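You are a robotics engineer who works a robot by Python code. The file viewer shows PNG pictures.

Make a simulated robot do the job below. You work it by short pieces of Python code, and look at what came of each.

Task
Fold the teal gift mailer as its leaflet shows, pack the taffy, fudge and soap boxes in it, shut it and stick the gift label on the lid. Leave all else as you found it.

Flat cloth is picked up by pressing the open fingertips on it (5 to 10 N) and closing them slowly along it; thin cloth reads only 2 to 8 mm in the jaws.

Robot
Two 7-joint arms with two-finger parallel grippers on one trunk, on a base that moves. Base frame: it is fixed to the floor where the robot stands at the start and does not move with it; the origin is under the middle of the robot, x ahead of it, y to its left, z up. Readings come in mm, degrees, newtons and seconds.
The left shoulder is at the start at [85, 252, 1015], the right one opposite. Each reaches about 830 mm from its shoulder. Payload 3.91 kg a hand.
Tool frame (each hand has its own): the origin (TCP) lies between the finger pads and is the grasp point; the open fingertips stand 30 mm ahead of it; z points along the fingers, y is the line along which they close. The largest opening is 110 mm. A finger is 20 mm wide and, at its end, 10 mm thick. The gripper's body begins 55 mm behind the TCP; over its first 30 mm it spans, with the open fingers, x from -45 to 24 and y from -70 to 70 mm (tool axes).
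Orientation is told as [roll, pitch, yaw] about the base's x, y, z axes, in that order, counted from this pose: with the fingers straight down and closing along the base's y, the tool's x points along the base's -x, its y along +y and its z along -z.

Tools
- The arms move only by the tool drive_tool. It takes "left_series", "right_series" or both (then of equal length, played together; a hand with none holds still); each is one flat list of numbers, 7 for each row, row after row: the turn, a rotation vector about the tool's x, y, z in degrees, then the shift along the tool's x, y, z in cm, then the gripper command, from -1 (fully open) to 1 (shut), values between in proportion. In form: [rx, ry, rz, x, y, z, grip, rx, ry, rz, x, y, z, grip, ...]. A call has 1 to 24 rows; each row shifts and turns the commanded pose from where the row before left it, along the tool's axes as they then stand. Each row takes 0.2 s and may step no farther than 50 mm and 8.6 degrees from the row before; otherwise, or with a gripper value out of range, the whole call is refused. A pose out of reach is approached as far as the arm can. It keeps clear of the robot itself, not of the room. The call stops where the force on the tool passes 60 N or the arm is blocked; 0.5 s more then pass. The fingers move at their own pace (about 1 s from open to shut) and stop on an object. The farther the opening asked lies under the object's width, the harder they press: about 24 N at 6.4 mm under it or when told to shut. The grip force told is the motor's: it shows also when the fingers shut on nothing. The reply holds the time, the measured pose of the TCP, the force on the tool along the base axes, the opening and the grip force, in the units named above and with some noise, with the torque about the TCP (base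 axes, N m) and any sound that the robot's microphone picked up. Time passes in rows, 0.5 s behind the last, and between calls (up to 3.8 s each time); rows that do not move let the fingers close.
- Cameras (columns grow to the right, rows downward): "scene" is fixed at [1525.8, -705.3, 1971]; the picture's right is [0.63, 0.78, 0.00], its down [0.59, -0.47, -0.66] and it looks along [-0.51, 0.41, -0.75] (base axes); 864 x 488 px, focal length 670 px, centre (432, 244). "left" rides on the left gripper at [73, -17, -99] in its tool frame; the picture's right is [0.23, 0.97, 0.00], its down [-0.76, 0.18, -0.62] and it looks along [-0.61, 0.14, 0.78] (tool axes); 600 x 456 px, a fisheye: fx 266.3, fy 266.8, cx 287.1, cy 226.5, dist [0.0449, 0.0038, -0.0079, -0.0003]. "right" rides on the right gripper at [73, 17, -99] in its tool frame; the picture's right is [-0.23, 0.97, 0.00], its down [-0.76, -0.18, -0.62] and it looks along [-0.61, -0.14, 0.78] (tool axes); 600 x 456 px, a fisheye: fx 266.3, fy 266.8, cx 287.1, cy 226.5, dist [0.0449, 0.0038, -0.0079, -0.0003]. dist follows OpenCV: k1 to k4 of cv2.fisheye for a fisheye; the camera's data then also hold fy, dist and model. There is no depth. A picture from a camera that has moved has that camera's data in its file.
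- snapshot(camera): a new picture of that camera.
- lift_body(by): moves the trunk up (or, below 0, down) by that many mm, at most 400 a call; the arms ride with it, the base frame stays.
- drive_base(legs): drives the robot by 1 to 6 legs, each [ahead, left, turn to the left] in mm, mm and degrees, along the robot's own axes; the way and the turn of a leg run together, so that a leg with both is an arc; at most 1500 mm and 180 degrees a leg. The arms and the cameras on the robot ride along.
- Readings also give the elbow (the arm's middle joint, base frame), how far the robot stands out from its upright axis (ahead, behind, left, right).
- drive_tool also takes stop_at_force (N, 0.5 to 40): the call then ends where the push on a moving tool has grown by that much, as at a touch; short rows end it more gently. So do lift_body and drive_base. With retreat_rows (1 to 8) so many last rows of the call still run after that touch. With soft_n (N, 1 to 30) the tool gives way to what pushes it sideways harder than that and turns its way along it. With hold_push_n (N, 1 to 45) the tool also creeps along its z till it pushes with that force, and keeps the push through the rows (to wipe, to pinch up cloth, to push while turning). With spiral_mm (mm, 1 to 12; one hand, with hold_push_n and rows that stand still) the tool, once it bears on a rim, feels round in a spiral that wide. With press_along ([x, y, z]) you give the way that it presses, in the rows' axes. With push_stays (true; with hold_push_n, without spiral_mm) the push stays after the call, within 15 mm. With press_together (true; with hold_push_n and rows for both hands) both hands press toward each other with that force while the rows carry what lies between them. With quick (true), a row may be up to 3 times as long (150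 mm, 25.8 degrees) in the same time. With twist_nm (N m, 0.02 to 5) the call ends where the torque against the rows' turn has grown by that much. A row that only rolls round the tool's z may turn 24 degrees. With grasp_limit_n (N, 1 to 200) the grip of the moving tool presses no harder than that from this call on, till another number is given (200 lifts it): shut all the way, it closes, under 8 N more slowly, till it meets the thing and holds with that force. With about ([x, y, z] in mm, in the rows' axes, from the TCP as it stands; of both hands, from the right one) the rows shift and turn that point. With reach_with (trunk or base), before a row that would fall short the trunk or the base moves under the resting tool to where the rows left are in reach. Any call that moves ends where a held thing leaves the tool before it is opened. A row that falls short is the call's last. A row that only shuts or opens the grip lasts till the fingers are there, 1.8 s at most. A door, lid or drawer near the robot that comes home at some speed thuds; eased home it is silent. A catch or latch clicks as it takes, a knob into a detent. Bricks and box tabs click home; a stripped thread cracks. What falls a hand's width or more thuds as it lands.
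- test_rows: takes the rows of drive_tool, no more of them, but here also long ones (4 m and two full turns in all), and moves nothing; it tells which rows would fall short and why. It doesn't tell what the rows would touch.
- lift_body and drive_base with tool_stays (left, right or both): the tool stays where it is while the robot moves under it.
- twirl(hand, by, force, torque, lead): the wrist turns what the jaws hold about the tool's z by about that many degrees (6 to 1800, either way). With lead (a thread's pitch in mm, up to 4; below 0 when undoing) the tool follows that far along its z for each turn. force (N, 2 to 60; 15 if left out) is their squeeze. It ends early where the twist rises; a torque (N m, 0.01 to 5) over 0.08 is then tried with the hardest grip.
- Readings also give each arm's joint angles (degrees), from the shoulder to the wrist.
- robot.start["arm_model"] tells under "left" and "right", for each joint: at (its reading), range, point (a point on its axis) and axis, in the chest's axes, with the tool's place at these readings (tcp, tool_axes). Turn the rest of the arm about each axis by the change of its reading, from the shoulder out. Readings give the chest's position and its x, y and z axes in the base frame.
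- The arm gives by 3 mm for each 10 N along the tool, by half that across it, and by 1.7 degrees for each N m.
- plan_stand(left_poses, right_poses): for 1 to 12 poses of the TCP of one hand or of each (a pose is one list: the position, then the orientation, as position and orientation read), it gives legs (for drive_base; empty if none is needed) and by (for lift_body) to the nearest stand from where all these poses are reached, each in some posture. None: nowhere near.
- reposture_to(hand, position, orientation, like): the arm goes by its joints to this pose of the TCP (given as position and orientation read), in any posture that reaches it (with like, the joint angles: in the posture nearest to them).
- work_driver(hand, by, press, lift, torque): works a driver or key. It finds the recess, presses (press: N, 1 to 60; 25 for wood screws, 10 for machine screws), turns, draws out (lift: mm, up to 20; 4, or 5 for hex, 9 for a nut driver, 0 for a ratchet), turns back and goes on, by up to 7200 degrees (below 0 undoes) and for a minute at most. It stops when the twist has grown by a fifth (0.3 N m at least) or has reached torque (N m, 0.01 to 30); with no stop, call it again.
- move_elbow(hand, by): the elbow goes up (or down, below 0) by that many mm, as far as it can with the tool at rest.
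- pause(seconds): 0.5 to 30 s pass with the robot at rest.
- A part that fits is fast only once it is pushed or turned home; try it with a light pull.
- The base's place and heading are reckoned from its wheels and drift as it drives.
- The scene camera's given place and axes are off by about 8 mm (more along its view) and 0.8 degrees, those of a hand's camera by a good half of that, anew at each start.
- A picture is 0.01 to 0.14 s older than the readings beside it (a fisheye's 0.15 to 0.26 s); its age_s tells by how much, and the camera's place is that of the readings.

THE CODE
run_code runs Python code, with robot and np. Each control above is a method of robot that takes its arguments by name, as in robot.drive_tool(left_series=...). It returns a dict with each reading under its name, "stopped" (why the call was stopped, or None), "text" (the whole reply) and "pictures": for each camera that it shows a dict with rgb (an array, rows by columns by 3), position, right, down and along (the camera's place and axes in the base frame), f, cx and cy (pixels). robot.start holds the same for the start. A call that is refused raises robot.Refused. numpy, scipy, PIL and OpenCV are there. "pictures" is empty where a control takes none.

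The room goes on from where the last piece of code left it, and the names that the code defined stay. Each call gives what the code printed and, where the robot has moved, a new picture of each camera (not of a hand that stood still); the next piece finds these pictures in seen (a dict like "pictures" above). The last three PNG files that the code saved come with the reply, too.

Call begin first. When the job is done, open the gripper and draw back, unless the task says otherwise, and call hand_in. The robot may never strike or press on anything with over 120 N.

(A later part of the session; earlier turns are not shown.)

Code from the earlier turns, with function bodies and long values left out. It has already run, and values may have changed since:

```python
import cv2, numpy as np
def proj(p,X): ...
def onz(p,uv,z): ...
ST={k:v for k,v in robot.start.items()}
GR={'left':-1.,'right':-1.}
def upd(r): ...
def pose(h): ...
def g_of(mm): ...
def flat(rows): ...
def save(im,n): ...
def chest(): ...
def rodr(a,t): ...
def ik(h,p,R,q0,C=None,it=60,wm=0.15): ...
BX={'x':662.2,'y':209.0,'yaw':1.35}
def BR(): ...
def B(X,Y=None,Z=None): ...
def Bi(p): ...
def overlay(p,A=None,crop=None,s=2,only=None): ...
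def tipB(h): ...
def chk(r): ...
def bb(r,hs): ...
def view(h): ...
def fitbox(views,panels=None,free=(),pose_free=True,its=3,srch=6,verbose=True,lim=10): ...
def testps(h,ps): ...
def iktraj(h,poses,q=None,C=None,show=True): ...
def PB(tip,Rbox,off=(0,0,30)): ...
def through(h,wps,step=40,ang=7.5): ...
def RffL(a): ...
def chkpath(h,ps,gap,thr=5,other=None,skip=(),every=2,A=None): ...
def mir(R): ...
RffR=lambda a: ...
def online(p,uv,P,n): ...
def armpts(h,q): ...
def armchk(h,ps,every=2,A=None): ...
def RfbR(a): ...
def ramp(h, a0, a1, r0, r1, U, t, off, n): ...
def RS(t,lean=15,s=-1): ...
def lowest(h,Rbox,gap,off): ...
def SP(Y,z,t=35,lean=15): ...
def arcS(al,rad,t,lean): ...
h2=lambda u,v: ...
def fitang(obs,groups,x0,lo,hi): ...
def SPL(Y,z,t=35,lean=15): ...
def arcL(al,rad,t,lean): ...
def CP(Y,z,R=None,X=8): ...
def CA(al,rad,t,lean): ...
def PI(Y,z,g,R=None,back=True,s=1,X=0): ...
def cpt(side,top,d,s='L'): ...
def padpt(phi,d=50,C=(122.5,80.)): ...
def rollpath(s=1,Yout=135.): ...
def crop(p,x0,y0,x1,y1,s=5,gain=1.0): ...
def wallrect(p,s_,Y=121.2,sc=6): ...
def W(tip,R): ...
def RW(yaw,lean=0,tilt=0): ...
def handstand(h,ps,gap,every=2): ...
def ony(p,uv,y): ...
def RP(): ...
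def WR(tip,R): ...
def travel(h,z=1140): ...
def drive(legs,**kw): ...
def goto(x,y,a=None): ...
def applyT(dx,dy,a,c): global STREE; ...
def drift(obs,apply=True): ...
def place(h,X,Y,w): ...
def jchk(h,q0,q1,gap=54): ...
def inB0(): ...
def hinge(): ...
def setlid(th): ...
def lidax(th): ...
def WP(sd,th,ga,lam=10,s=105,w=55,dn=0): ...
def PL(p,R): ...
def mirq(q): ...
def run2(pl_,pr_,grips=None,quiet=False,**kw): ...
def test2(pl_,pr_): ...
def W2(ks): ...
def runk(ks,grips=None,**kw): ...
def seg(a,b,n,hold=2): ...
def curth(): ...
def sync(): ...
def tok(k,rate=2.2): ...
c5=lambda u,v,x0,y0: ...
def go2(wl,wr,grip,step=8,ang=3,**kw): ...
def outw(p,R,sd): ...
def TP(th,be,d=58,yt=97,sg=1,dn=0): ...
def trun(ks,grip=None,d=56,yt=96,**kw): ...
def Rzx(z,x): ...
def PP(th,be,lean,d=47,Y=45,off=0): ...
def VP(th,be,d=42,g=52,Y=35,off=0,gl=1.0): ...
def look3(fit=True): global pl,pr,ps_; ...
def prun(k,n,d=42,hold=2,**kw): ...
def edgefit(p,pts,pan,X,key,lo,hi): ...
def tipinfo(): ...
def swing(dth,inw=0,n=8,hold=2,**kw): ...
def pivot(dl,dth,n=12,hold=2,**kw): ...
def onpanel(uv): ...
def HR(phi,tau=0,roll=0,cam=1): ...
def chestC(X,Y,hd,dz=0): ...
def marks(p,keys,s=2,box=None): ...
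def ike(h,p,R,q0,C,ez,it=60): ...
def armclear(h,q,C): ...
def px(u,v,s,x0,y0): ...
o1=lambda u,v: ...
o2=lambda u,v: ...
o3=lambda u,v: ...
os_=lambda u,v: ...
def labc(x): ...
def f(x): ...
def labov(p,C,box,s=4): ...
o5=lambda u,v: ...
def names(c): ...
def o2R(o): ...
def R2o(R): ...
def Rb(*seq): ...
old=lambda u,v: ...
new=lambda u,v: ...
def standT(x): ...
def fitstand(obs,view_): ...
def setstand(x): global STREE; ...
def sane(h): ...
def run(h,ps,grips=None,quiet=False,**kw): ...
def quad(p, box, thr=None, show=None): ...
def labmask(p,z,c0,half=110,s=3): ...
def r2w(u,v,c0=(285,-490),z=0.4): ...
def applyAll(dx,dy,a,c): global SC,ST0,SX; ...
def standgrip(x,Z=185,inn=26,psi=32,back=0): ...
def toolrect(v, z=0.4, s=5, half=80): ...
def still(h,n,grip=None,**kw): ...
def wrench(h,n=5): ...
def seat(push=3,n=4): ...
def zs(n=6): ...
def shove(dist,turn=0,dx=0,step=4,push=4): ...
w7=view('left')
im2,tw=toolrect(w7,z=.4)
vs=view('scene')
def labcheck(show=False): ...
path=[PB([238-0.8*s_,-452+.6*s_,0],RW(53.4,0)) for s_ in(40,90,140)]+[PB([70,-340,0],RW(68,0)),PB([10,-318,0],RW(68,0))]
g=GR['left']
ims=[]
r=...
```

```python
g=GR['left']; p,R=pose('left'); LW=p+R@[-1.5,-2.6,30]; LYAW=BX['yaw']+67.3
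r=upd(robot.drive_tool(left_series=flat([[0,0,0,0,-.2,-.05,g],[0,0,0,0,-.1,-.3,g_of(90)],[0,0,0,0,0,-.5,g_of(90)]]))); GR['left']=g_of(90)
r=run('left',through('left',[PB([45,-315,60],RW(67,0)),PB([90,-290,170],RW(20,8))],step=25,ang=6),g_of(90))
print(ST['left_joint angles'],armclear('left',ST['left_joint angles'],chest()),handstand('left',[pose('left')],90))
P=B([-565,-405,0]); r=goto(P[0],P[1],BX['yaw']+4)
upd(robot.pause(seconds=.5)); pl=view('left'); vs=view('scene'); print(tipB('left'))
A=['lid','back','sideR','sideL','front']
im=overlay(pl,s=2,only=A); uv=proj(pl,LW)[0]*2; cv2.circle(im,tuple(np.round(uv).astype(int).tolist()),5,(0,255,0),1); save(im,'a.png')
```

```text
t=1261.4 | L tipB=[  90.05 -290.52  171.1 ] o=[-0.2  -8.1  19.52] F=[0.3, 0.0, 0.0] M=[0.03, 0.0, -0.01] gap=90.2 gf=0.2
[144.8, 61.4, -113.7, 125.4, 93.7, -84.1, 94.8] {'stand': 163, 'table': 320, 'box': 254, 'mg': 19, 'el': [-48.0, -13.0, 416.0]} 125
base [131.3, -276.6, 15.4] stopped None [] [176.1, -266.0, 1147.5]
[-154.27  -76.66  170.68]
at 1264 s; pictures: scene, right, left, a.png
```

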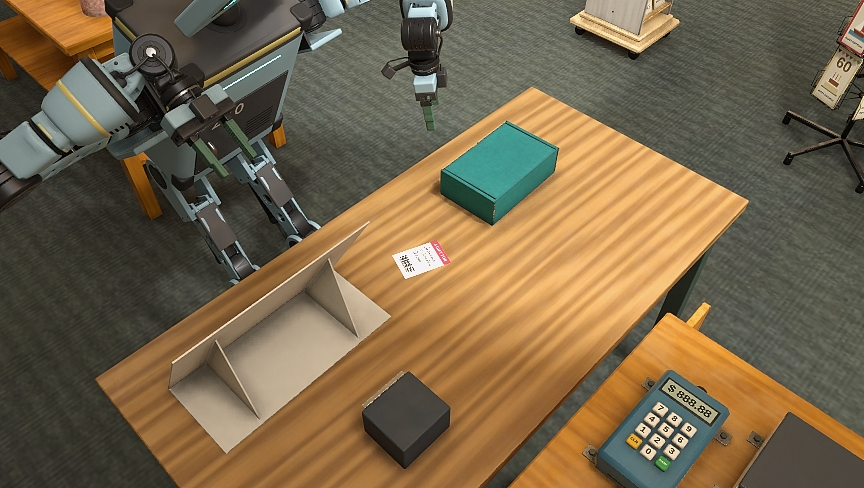

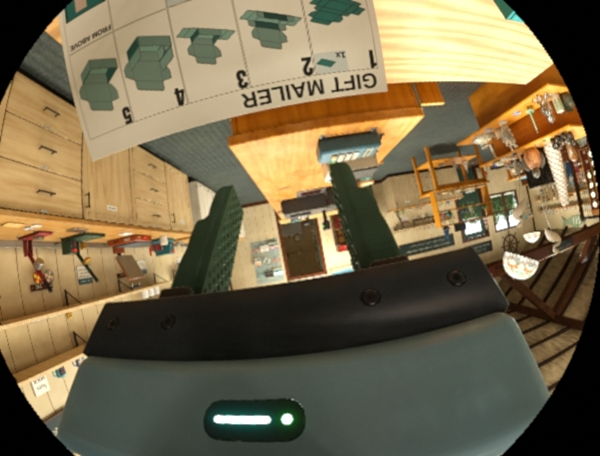

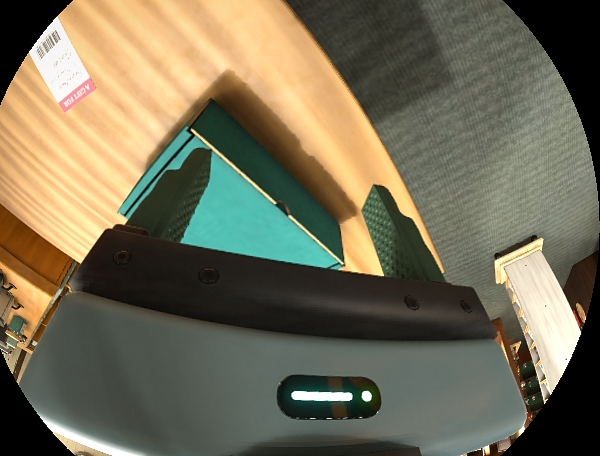

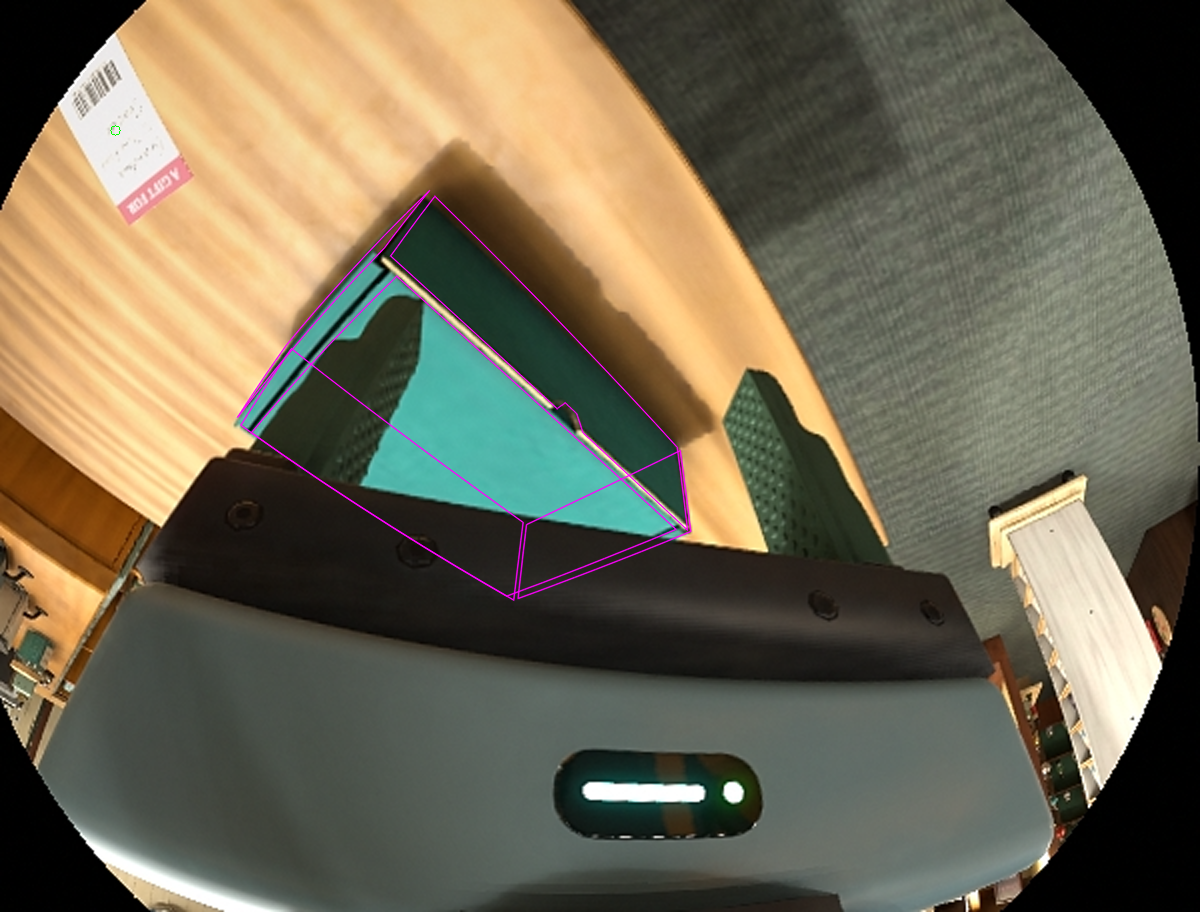

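```python
b0=dict(BX); fitbox([pl],panels=A,srch=6,lim=12); b1=dict(BX); BX.update(b0)
d_=(b1['x']-b0['x'],b1['y']-b0['y'],b1['yaw']-b0['yaw']); print(d_)
LBx=Bi(LW); LYb=LYAW-BX['yaw']
applyAll(*d_,[b0['x'],b0['y']]); print(BX)
E_=[Bi(onz(pl,h2(*uv),800)) for uv in((571,0),(690,165),(780,322),(885,545))]; print(np.round(E_,1))
save(overlay(pl,s=2,only=A),'b.png')
ps=through('left',[PB([-80,-230,170],RW(50,4)),PB([LBx[0],LBx[1],110],RW(LYb,0)),PB([LBx[0],LBx[1],25],RW(LYb,0))],step=25,ang=6); ps+=[ps[-1]]*2
t=testps('left',ps); print(t,handstand('left',ps,96,1),chkpath('left',ps,96,thr=30),armchk('left',ps))
if 'every row' in t:
    r=run('left',ps,g_of(96)); upd(robot.pause(seconds=.5)); im,u_,a_,an=labcheck(); save(im,'a.png'); print(ST['left_joint angles'])
```

```text
fit {'x': 608.43, 'y': 225.16, 'yaw': 13.84} {} n [20] med 0.34
(0.3242828134807496, -0.03329948920588777, np.float64(3.0580556516253274))
{'x': 608.4268851561565, 'y': 225.162835290459, 'yaw': np.float64(13.837515831344462)}
[[-215.1 -145.7    0. ]
 [-205.9  -40.6    0. ]
 [-194.2   79.4    0. ]
 [-168.6  401.5    0. ]]
every row is in reach 60 {} {'stand': 104, 'table': 185, 'box': 138, 'margin': 21}
t=1268.7 | L tipB=[  32.74 -318.32   25.3 ] o=[ 0.1   0.   67.56] F=[-0.4, 0.1, -0.3] M=[-0.01, 0.0, 0.01] gap=96.2 gf=0.1
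band: right -12.1 ahead 40.8 size 75 18 angle 2.7
[115.5, 2.4, -110.2, 51.7, 102.1, -73.8, 113.6]
at 1269 s; pictures: scene, left, b.png, a.png
```

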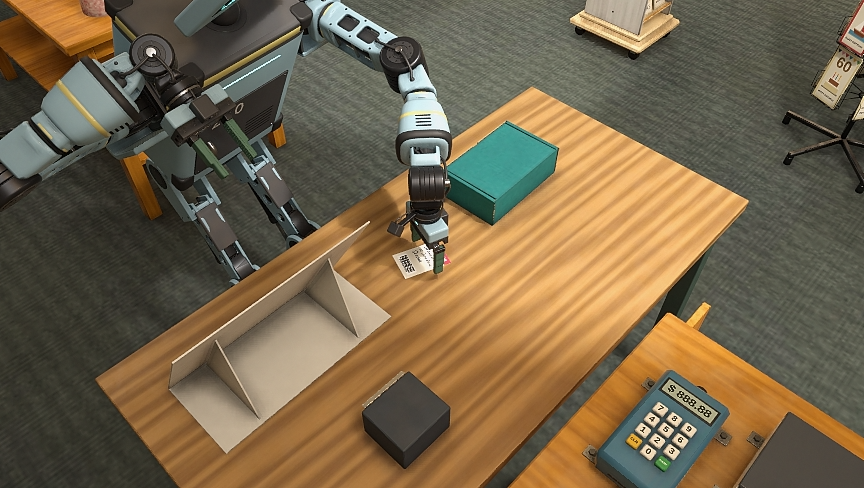

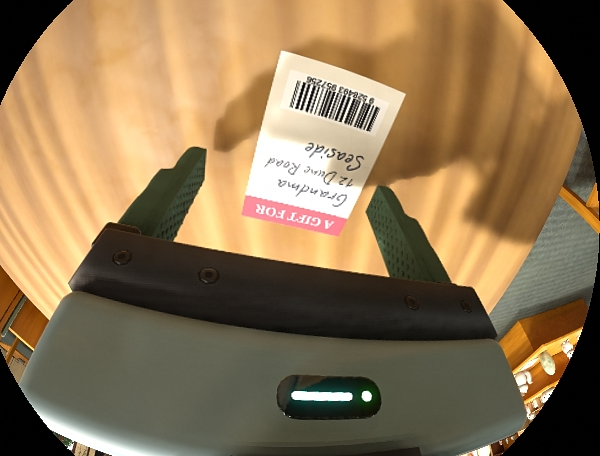

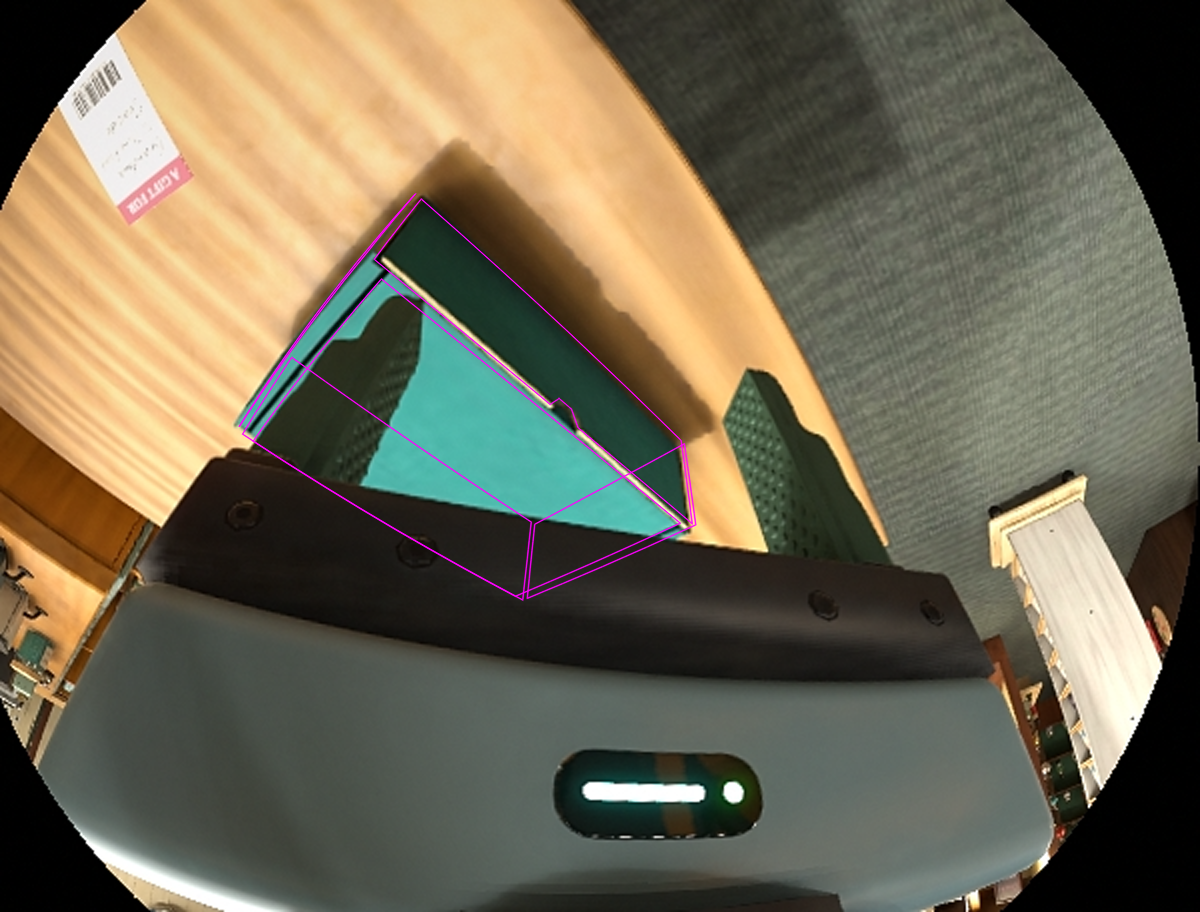

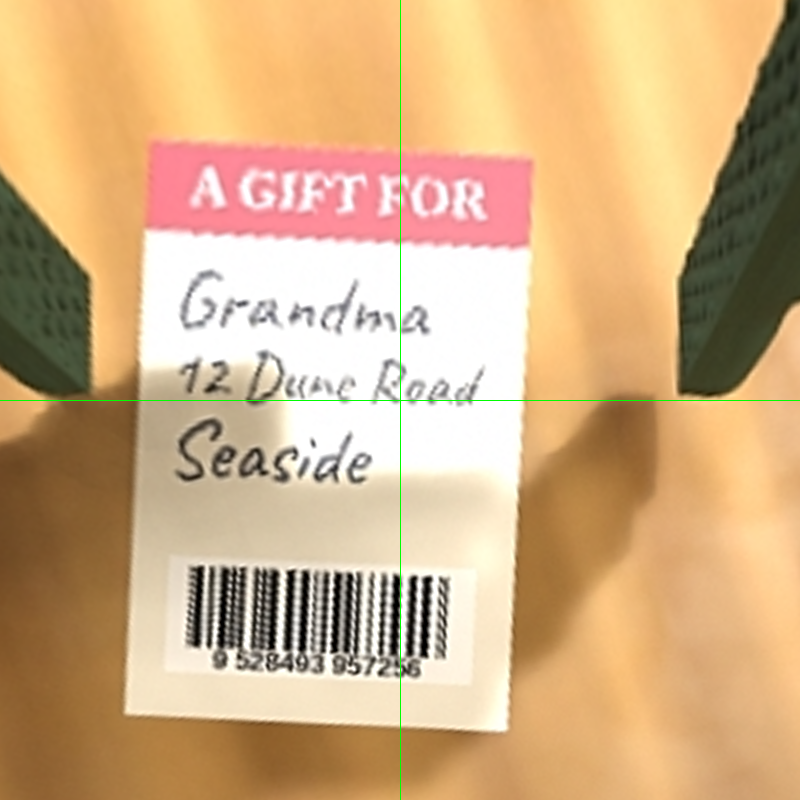

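```python
applyAll(0,0,-2.8,[BX['x'],BX['y']]); print(BX)
E_=[Bi(onz(pl,h2(*uv),800)) for uv in((571,0),(690,165),(780,322),(885,545))]; print(np.round(E_,1))
p,R=pose('left'); LB=Bi(p+R@[5.5,14.4,30]); LY=R2o(BR().T@R)[2]-2.7; print(LB,LY)
Rt=RW(LY,0)@rodr([1,0,0],np.radians(-1.0))
ps=through('left',[PB([LB[0],LB[1],8],Rt)],step=8,ang=3); ps+=[ps[-1]]*3
r=run('left',ps,g_of(96)); upd(robot.pause(seconds=.5)); im,u_,a_,an=labcheck()
assert abs(u_)<6 and abs(an)<2
r=run('left',through('left',[PB([LB[0],LB[1],-5],Rt)],step=1.5),g_of(96),stop_at_force=2.5)
r=still('left',6,hold_push_n=4); print(wrench('left',2))
r=still('left',6,[g_of(x) for x in(92,88,85,81.5,81.5,81.5)],hold_push_n=4); print(wrench('left',2))
im2,u_,a_,an=labcheck(); save(np.hstack([im,im2]),'a.png')
```

```text
{'x': 608.4268851561565, 'y': 225.162835290459, 'yaw': np.float64(11.03751583134446)}
[[-207.8 -156.1    0. ]
 [-203.6  -50.6    0. ]
 [-197.9   69.8    0. ]
 [-188.   392.8    0. ]]
[  32.7  -316.86   25.33] 67.66248416865552
t=1270.5 | L tipB=[  34.31 -317.52    8.2 ] o=[ 0.8   0.   67.76] F=[-0.5, -0.7, -0.4] M=[-0.05, 0.01, -0.02] gap=96.2 gf=0.0
band: right -0.3 ahead 44.9 size 75 18 angle 0.0
t=1272.9 | L tipB=[  31.74 -317.7     0.8 ] o=[ 0.6  -0.1  67.56] F=[0.7, -0.8, -0.1] M=[0.01, -0.02, -0.01] gap=96.2 gf=0.1
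   >> stopped in row 7 (left hand): touch
(array([-0.23,  1.73, -3.93]), array([0.17, 0.02, 0.03]))
(array([-0.47,  0.89, -5.69]), array([ 0.25, -0.01, -0.01]))
band: right -0.8 ahead 46.3 size 75 18 angle -0.5
at 1278 s; pictures: scene, left, a.png
```

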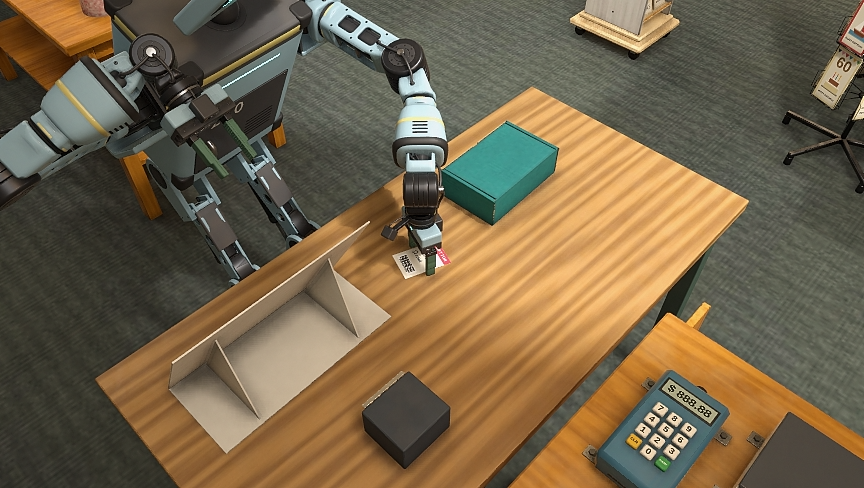

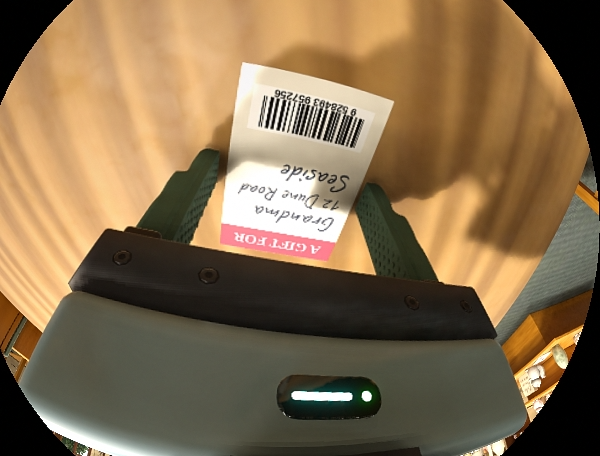

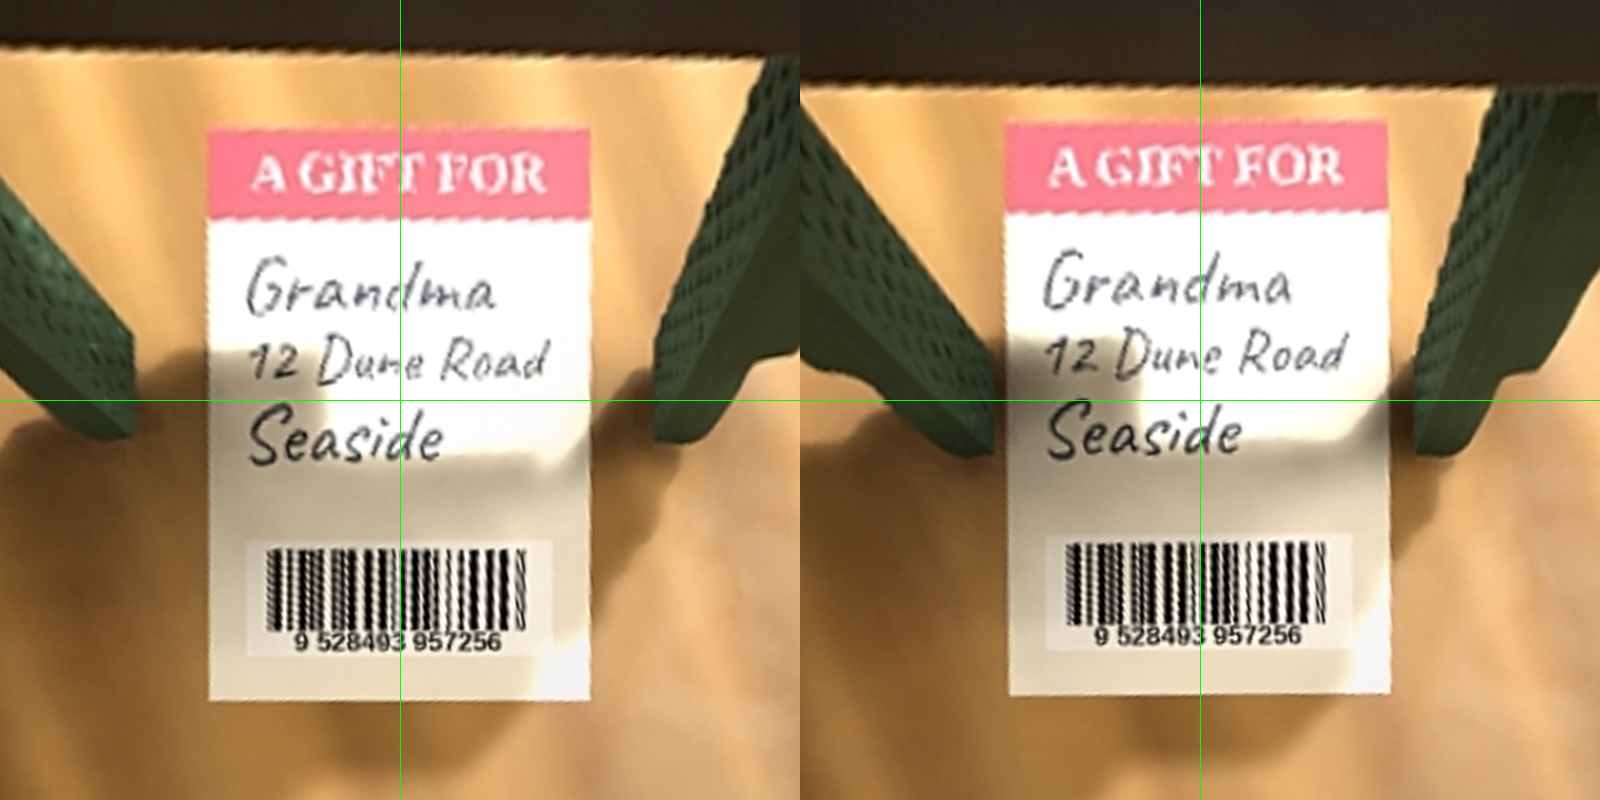

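```python
def carpath(x,y,hd,segs,ds=10):
    out=[]
    for L_,T_ in segs:
        n=int(np.ceil(L_/ds))
        for i in range(n):
            h_=np.radians(hd+T_/n/2); x+=L_/n*np.cos(h_); y+=L_/n*np.sin(h_); hd+=T_/n; out.append((x,y,hd))
    return out
t0=tipB('left'); hd=R2o(BR().T@pose('left')[1])[2]+90
pp=carpath(t0[0],t0[1],hd,[(141,0),(180,-(hd-88.2))]); print(np.round(pp[-1],1))
path=[PB([x,y,0],RW(h_-90,0)) for x,y,h_ in pp]
print(testps('left',path),handstand('left',path,82),chkpath('left',path,82,thr=35,skip=('table',)),armchk('left',path))
ims=[]
for d_,t_ in((45,0),(50,0),(46,0),(45,-17.3)):
    r=shove(d_,t_,step=2.5); upd(robot.pause(seconds=.5)); im,u_,a_,an=labcheck(); ims.append(im[::2,::2])
    if r['stopped'] or abs(u_)>8 or abs(an)>5 or abs(a_-46)>8: break
print(ST['left_joint angles'],armclear('left',ST['left_joint angles'],chest()))
save(np.hstack(ims),'a.png')
v=view('left'); save(labmask(v,0,(-150,-220),half=130,s=3),'b.png')
```

```text
[-188.2 -121.6   88.2]
every row is in reach 69 {} {'stand': 109, 'table': 160, 'box': 105, 'margin': 20}
t=1282.5 | L tipB=[  -6.79 -300.84    1.3 ] o=[ 0.3  -0.1  67.56] F=[2.3, -0.7, 2.5] M=[-0.07, -0.23, 0.01] gap=82.9 gf=1.8
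band: right 2.7 ahead 46.0 size 76 18 angle 0.0
t=1287.8 | L tipB=[ -53.57 -281.39   -0.4 ] o=[ 0.2  -0.2  67.56] F=[3.2, -0.3, 4.3] M=[-0.07, -0.3, 0.06] gap=82.6 gf=0.8
band: right 2.6 ahead 46.7 size 75 18 angle 0.0
t=1292.8 | L tipB=[ -96.33 -264.49   -1.1 ] o=[ 0.2  -0.2  67.46] F=[2.5, 0.3, 4.5] M=[-0.12, -0.26, 0.04] gap=82.5 gf=0.9
band: right 3.8 ahead 44.3 size 75 18 angle 0.0
t=1297.5 | L tipB=[-134.91 -240.48    1.4 ] o=[ 0.6  -0.1  50.16] F=[3.5, 0.5, 3.8] M=[-0.06, -0.29, 0.14] gap=82.6 gf=1.6
band: right 0.0 ahead 47.3 size 76 18 angle -3.4
[120.0, 30.1, -116.4, 109.6, 85.0, -66.4, 125.6] {'stand': 219, 'table': 160, 'box': 119, 'mg': 31, 'el': [-232.0, 20.0, 348.0]}
at 1298 s; pictures: scene, left, a.png, b.png
```

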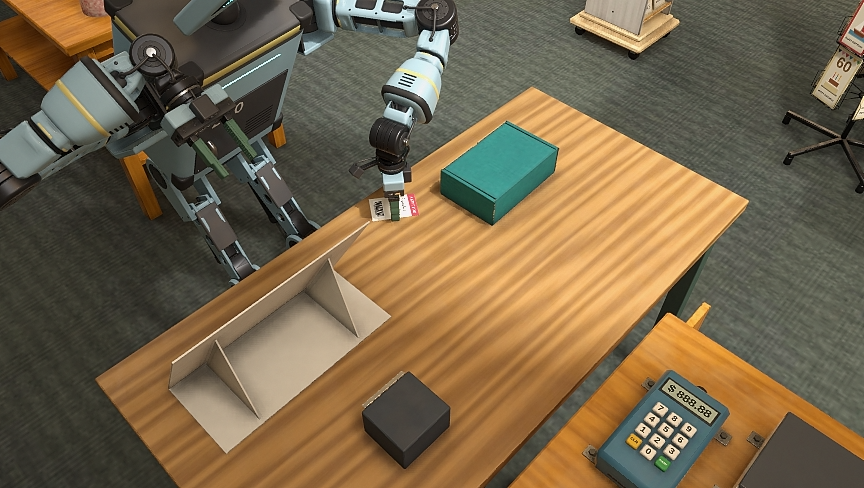

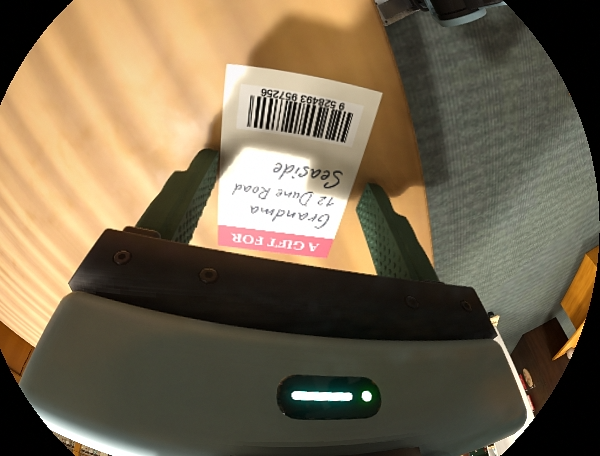

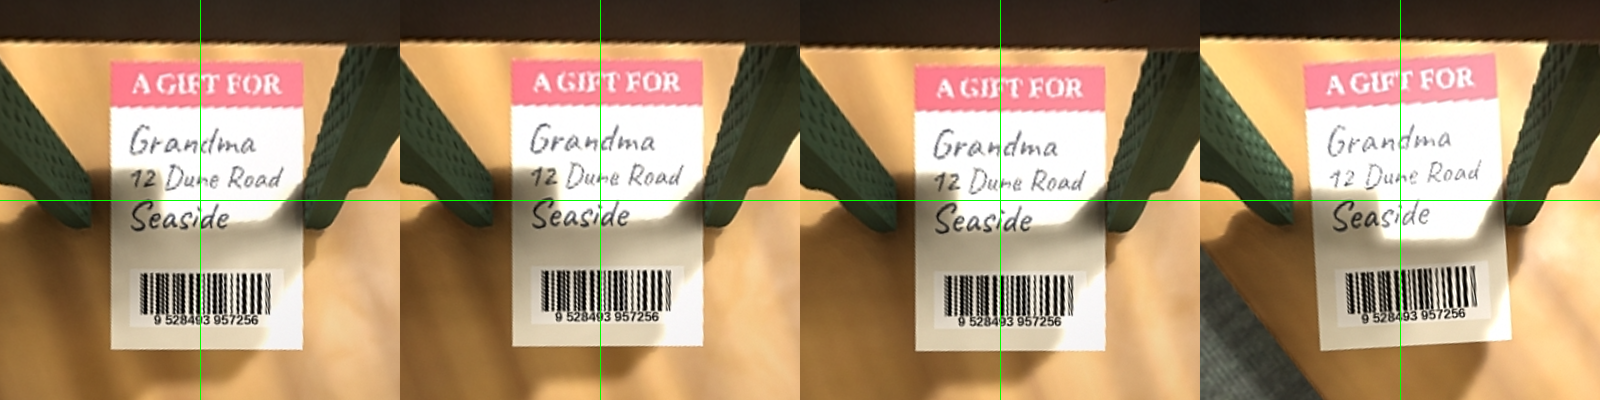

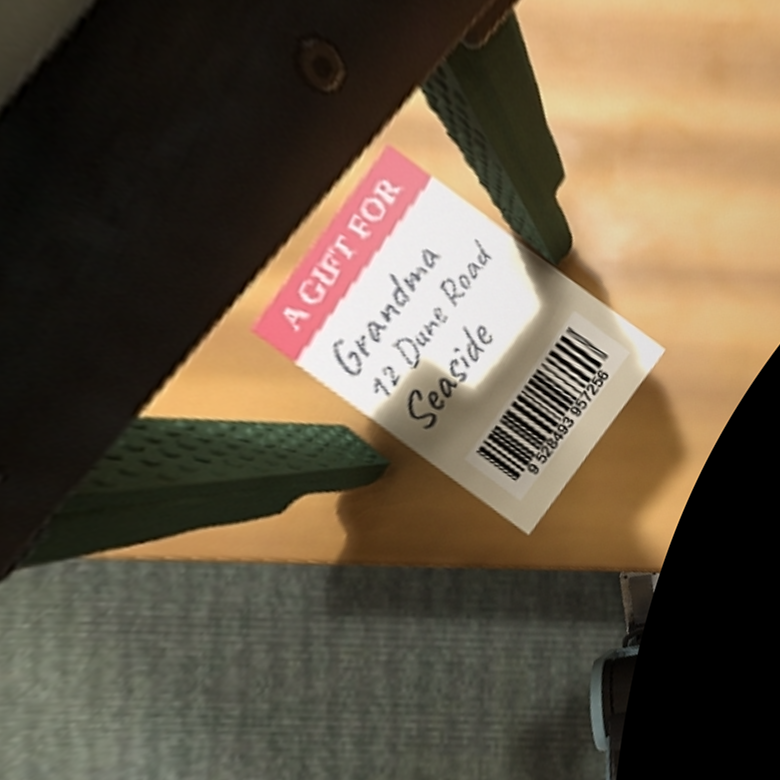

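```python
ims=[]
for d_,t_ in((45,-17),(42,-16)):
    r=shove(d_,t_,step=2.2); upd(robot.pause(seconds=.5)); im,u_,a_,an=labcheck(); ims.append(im[::2,::2])
    if r['stopped'] or abs(u_)>12 or abs(an)>12 or abs(a_-46)>8 or tipB('left')[0]<-186: break
save(np.hstack(ims),'a.png')
v=view('left'); save(labmask(v,0,(-180,-170),half=130,s=3),'b.png')
```

```text
t=1302.8 | L tipB=[-163.2  -208.07    0.7 ] o=[ 0.7  -0.1  33.26] F=[4.1, -1.6, 2.6] M=[-0.17, -0.21, 0.06] gap=82.6 gf=1.6
band: right -1.7 ahead 46.3 size 75 18 angle -3.8
t=1308.2 | L tipB=[-181.74 -170.1    -0.2 ] o=[ 0.2   0.3  17.16] F=[1.7, -0.8, 3.1] M=[-0.21, -0.2, 0.03] gap=82.7 gf=0.5
band: right 0.5 ahead 45.4 size 74 17 angle -3.6
at 1309 s; pictures: scene, left, a.png, b.png
```

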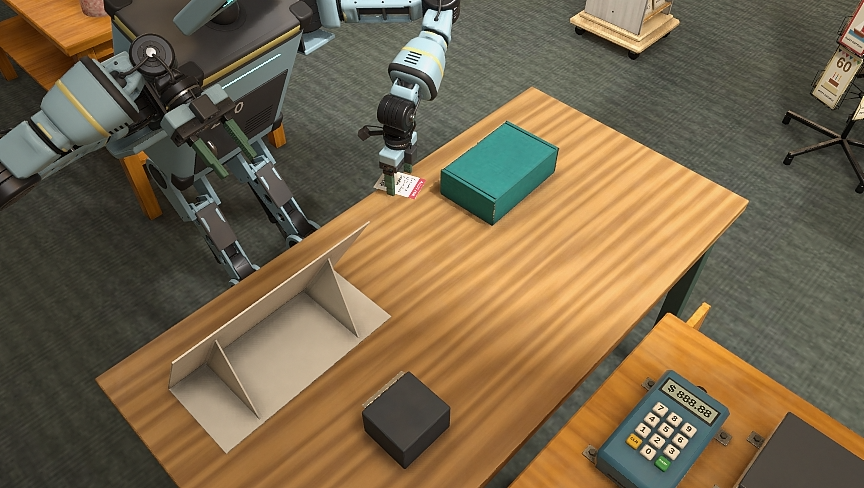

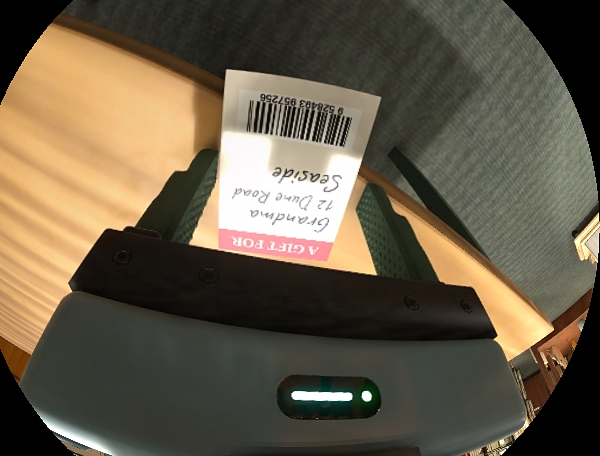

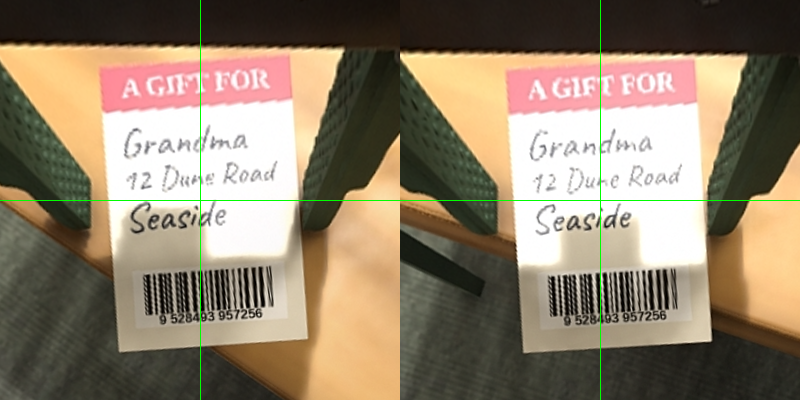

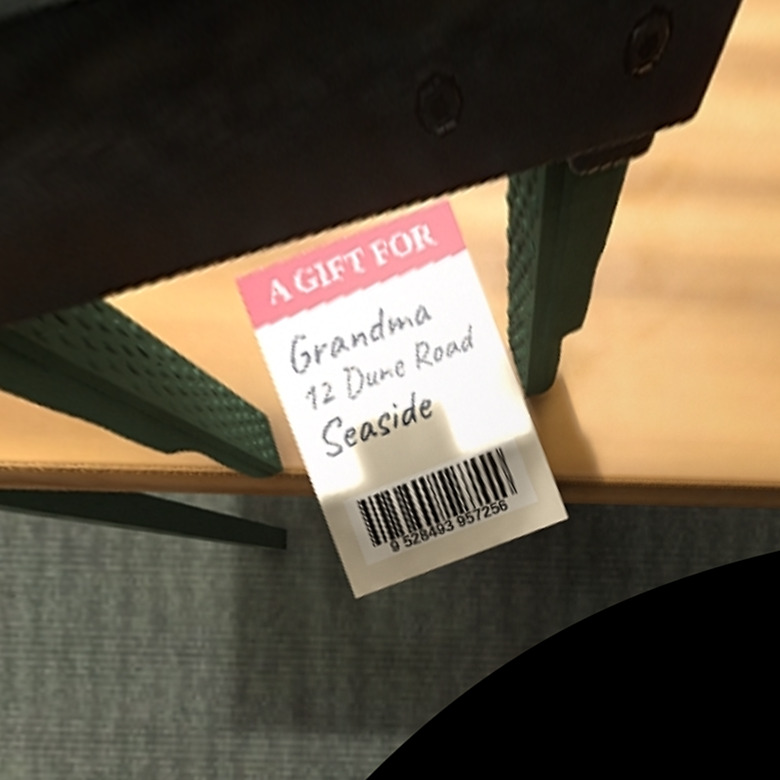

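```python
ims=[]
for d_,t_ in((30,-10),(26,-11)):
    r=shove(d_,t_,step=2.0); upd(robot.pause(seconds=.5)); im,u_,a_,an=labcheck(); ims.append(im[::2,::2])
    if r['stopped'] or abs(u_)>12 or abs(an)>12 or abs(a_-46)>8 or tipB('left')[0]<-196: break
save(np.hstack(ims),'a.png')
v=view('left'); save(labmask(v,0,(-190,-120),half=100,s=4),'b.png')
```

```text
t=1312.3 | L tipB=[-190.41 -142.41    0.7 ] o=[0.3  0.7  7.16] F=[1.8, -1.6, 4.5] M=[-0.17, -0.14, 0.0] gap=82.7 gf=1.1
band: right -0.1 ahead 50.2 size 76 18 angle -1.8
t=1316.0 | L tipB=[-188.79 -115.38   -0.4 ] o=[ 0.4   0.5  -3.84] F=[1.1, -1.2, 4.0] M=[-0.3, -0.1, 0.04] gap=82.7 gf=1.7
band: right -0.7 ahead 46.1 size 76 17 angle -2.4
at 1316 s; pictures: scene, left, a.png, b.png
```

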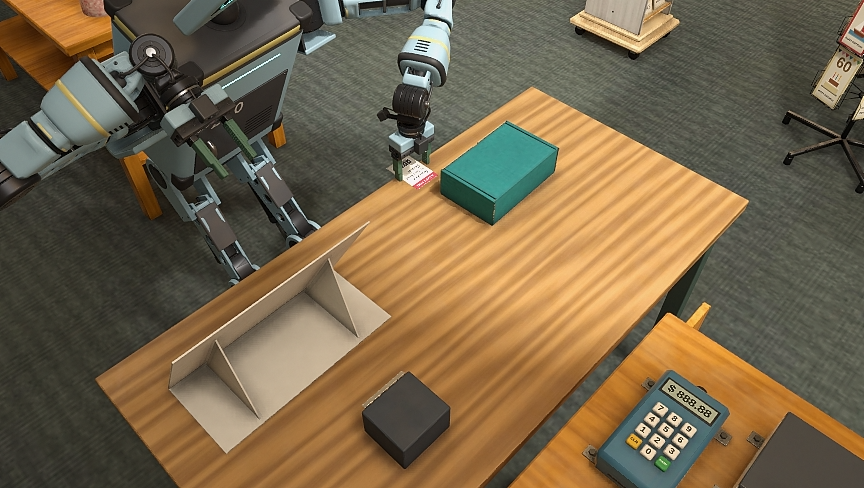

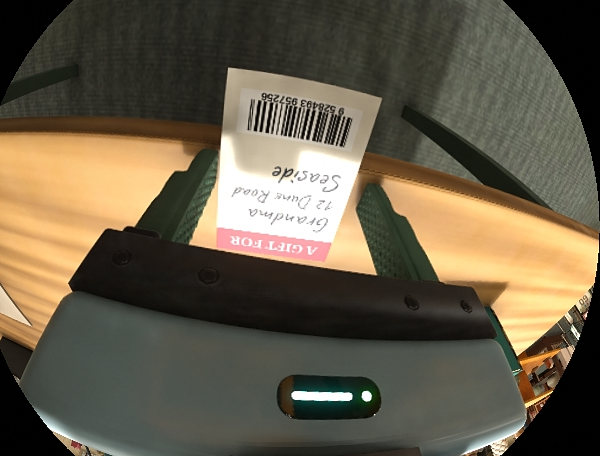

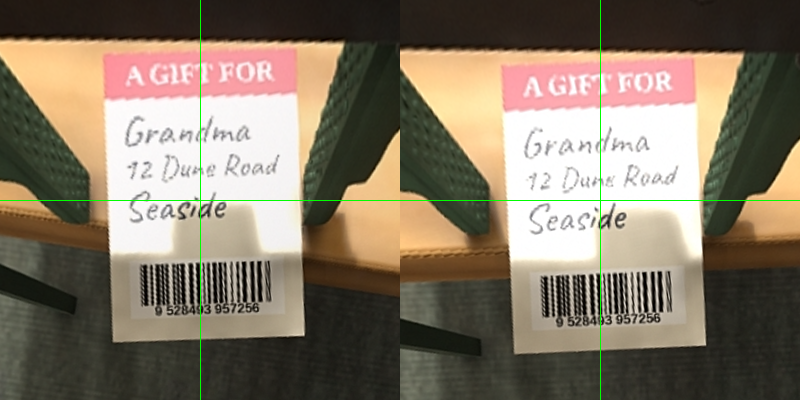

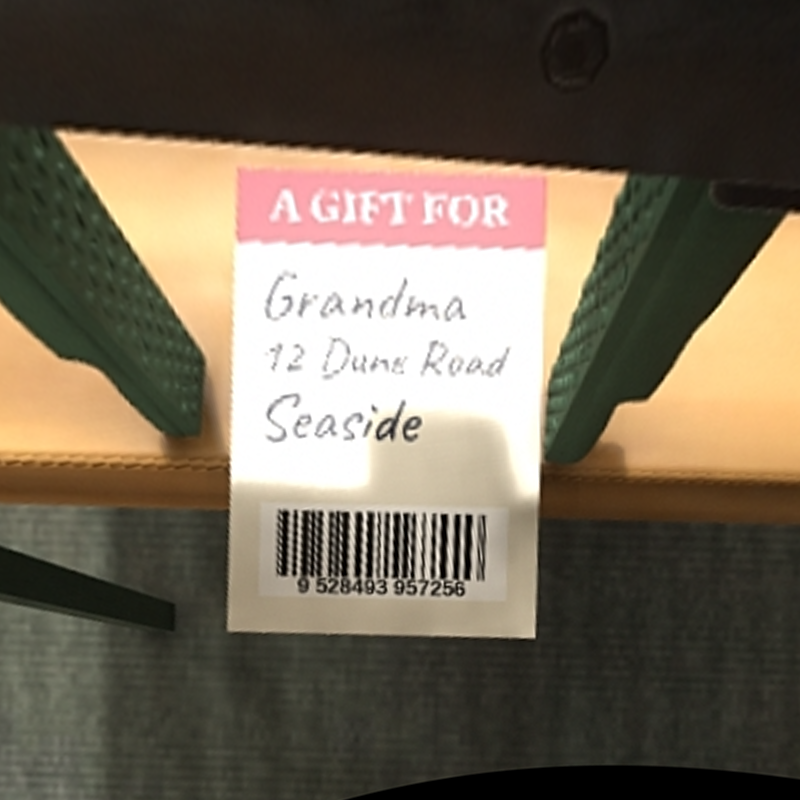

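```python
g=g_of(94); GR['left']=g
r=upd(robot.drive_tool(left_series=flat([[0,0,0,0,-.15,-.05,g_of(86)],[0,0,0,0,-.1,-.2,g_of(90)],[0,0,0,0,0,-.3,g],[0,0,0,0,0,-.2,g],[0,0,0,0,0,0,g],[0,0,0,0,0,0,g]]))); bb(r,('left',))
Rg=RW(-1.3,0); wp=[PB([-207,-116.5,6],Rg),PB([-224,-116,6],Rg)]
ps=through('left',wp,step=5,ang=2); ps+=[ps[-1]]*2
t=testps('left',ps+[PB([-224,-116,-4],Rg),PB([-224,-116,110],Rg),PB([-30,-19,110],RW(0,0))]); print(t,ST['left_joint angles'])
if 'every row' in t:
    r=run('left',ps,g); upd(robot.pause(seconds=.5)); print(ST['left_joint angles'])
    v=view('left'); im,tw=toolrect(v,z=.4); save(im,'a.png')
```

```text
t=1317.7 | L tipB=[-190.3  -117.72    6.4 ] o=[ 0.8   0.5  -3.84] F=[-0.5, -0.1, 0.0] M=[0.0, 0.01, -0.03] gap=94.4 gf=0.0
every row is in reach [124.7, 53.9, -123.0, 124.3, 79.0, -66.6, 63.1]
t=1319.8 | L tipB=[-223.83 -116.65    5.5 ] o=[-0.3   0.3  -1.64] F=[-0.5, -0.4, -0.3] M=[-0.01, 0.01, 0.01] gap=94.4 gf=0.0
[124.1, 58.3, -123.7, 130.9, 75.1, -67.0, 68.4]
at 1320 s; pictures: scene, left, a.png
```

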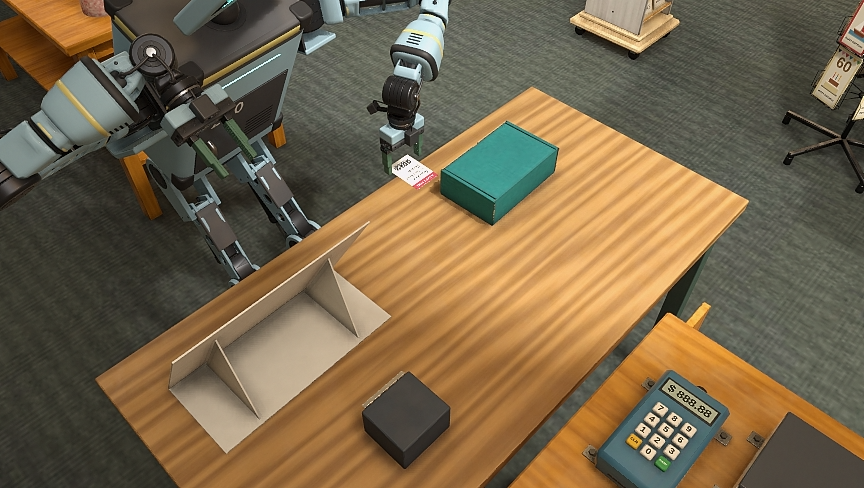

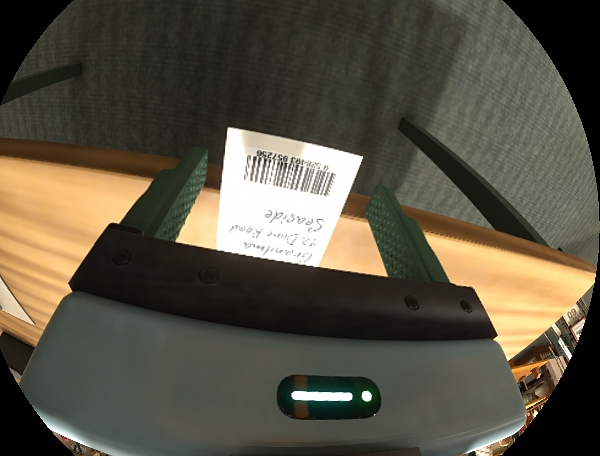

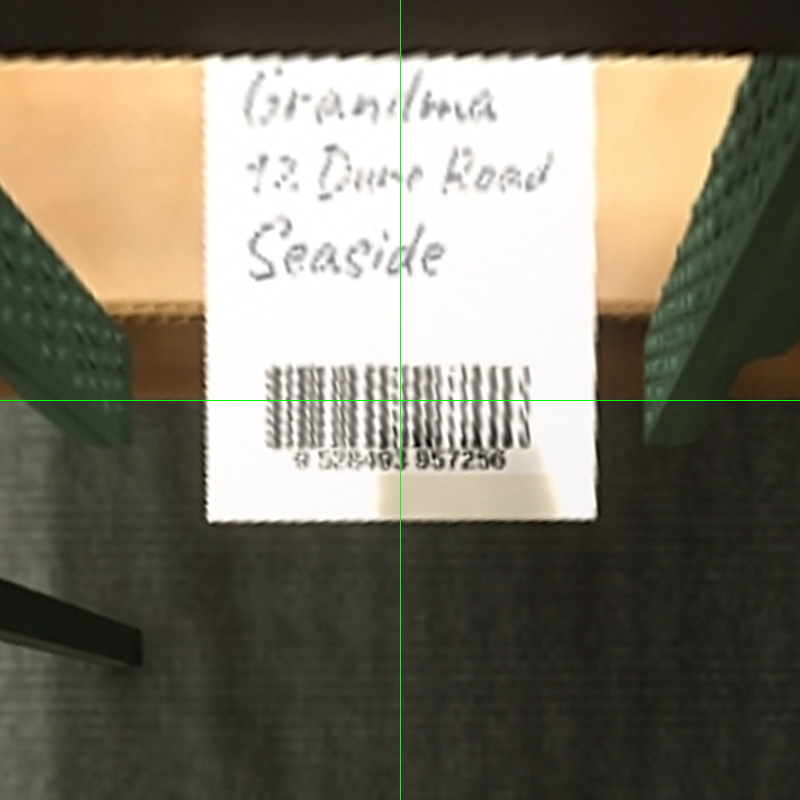

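```python
ps=through('left',[PB([-223,-117,-3.8],RW(-1.3,0))],step=2,ang=2); ps+=[ps[-1]]*2
r=run('left',ps,g_of(94),stop_at_force=3); assert not r['stopped']
r=still('left',9,[g_of(x) for x in(90,86,82,78.5,75,72,72,72,72)],grasp_limit_n=5); bb(r,('left',))
upd(robot.pause(seconds=1)); print(ST['left_finger_gap'],ST['left_grip_force'])
w6=view('left'); im1,tw=toolrect(w6,z=.4)
assert ST['left_finger_gap']>74.5
g=GR['left']
r=upd(robot.drive_tool(left_series=flat([[0,0,0,0,0,-x,g] for x in(.05,.1,.1,.15,.2,.3,.3,0,0)]))); bb(r,('left',)); upd(robot.pause(seconds=1)); print(ST['left_finger_gap'],ST['left_grip_force'])
w7=view('left'); im2,tw=toolrect(w7,z=tipB('left')[2]+4); vs=view('scene'); save(np.hstack([im1,im2]),'a.png'); save(crop(vs,360,110,460,210,8),'b.png')
```

```text
t=1321.9 | L tipB=[-224.07 -116.34   -3.4 ] o=[ 0.3  -0.2  -1.04] F=[0.3, -0.3, 0.1] M=[-0.01, -0.01, 0.04] gap=94.4 gf=0.0
t=1324.3 | L tipB=[-224.07 -116.34   -3.4 ] o=[ 0.3  -0.2  -1.04] F=[0.9, -0.2, 0.5] M=[0.02, -0.01, -0.02] gap=75.6 gf=6.0
75.6 6.1
t=1327.2 | L tipB=[-222.95 -116.87    8.7 ] o=[ 0.3  -0.2  -1.04] F=[0.6, -0.3, 0.1] M=[0.02, -0.02, 0.02] gap=75.6 gf=6.0
75.6 6.0
at 1328 s; pictures: scene, left, a.png, b.png
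```

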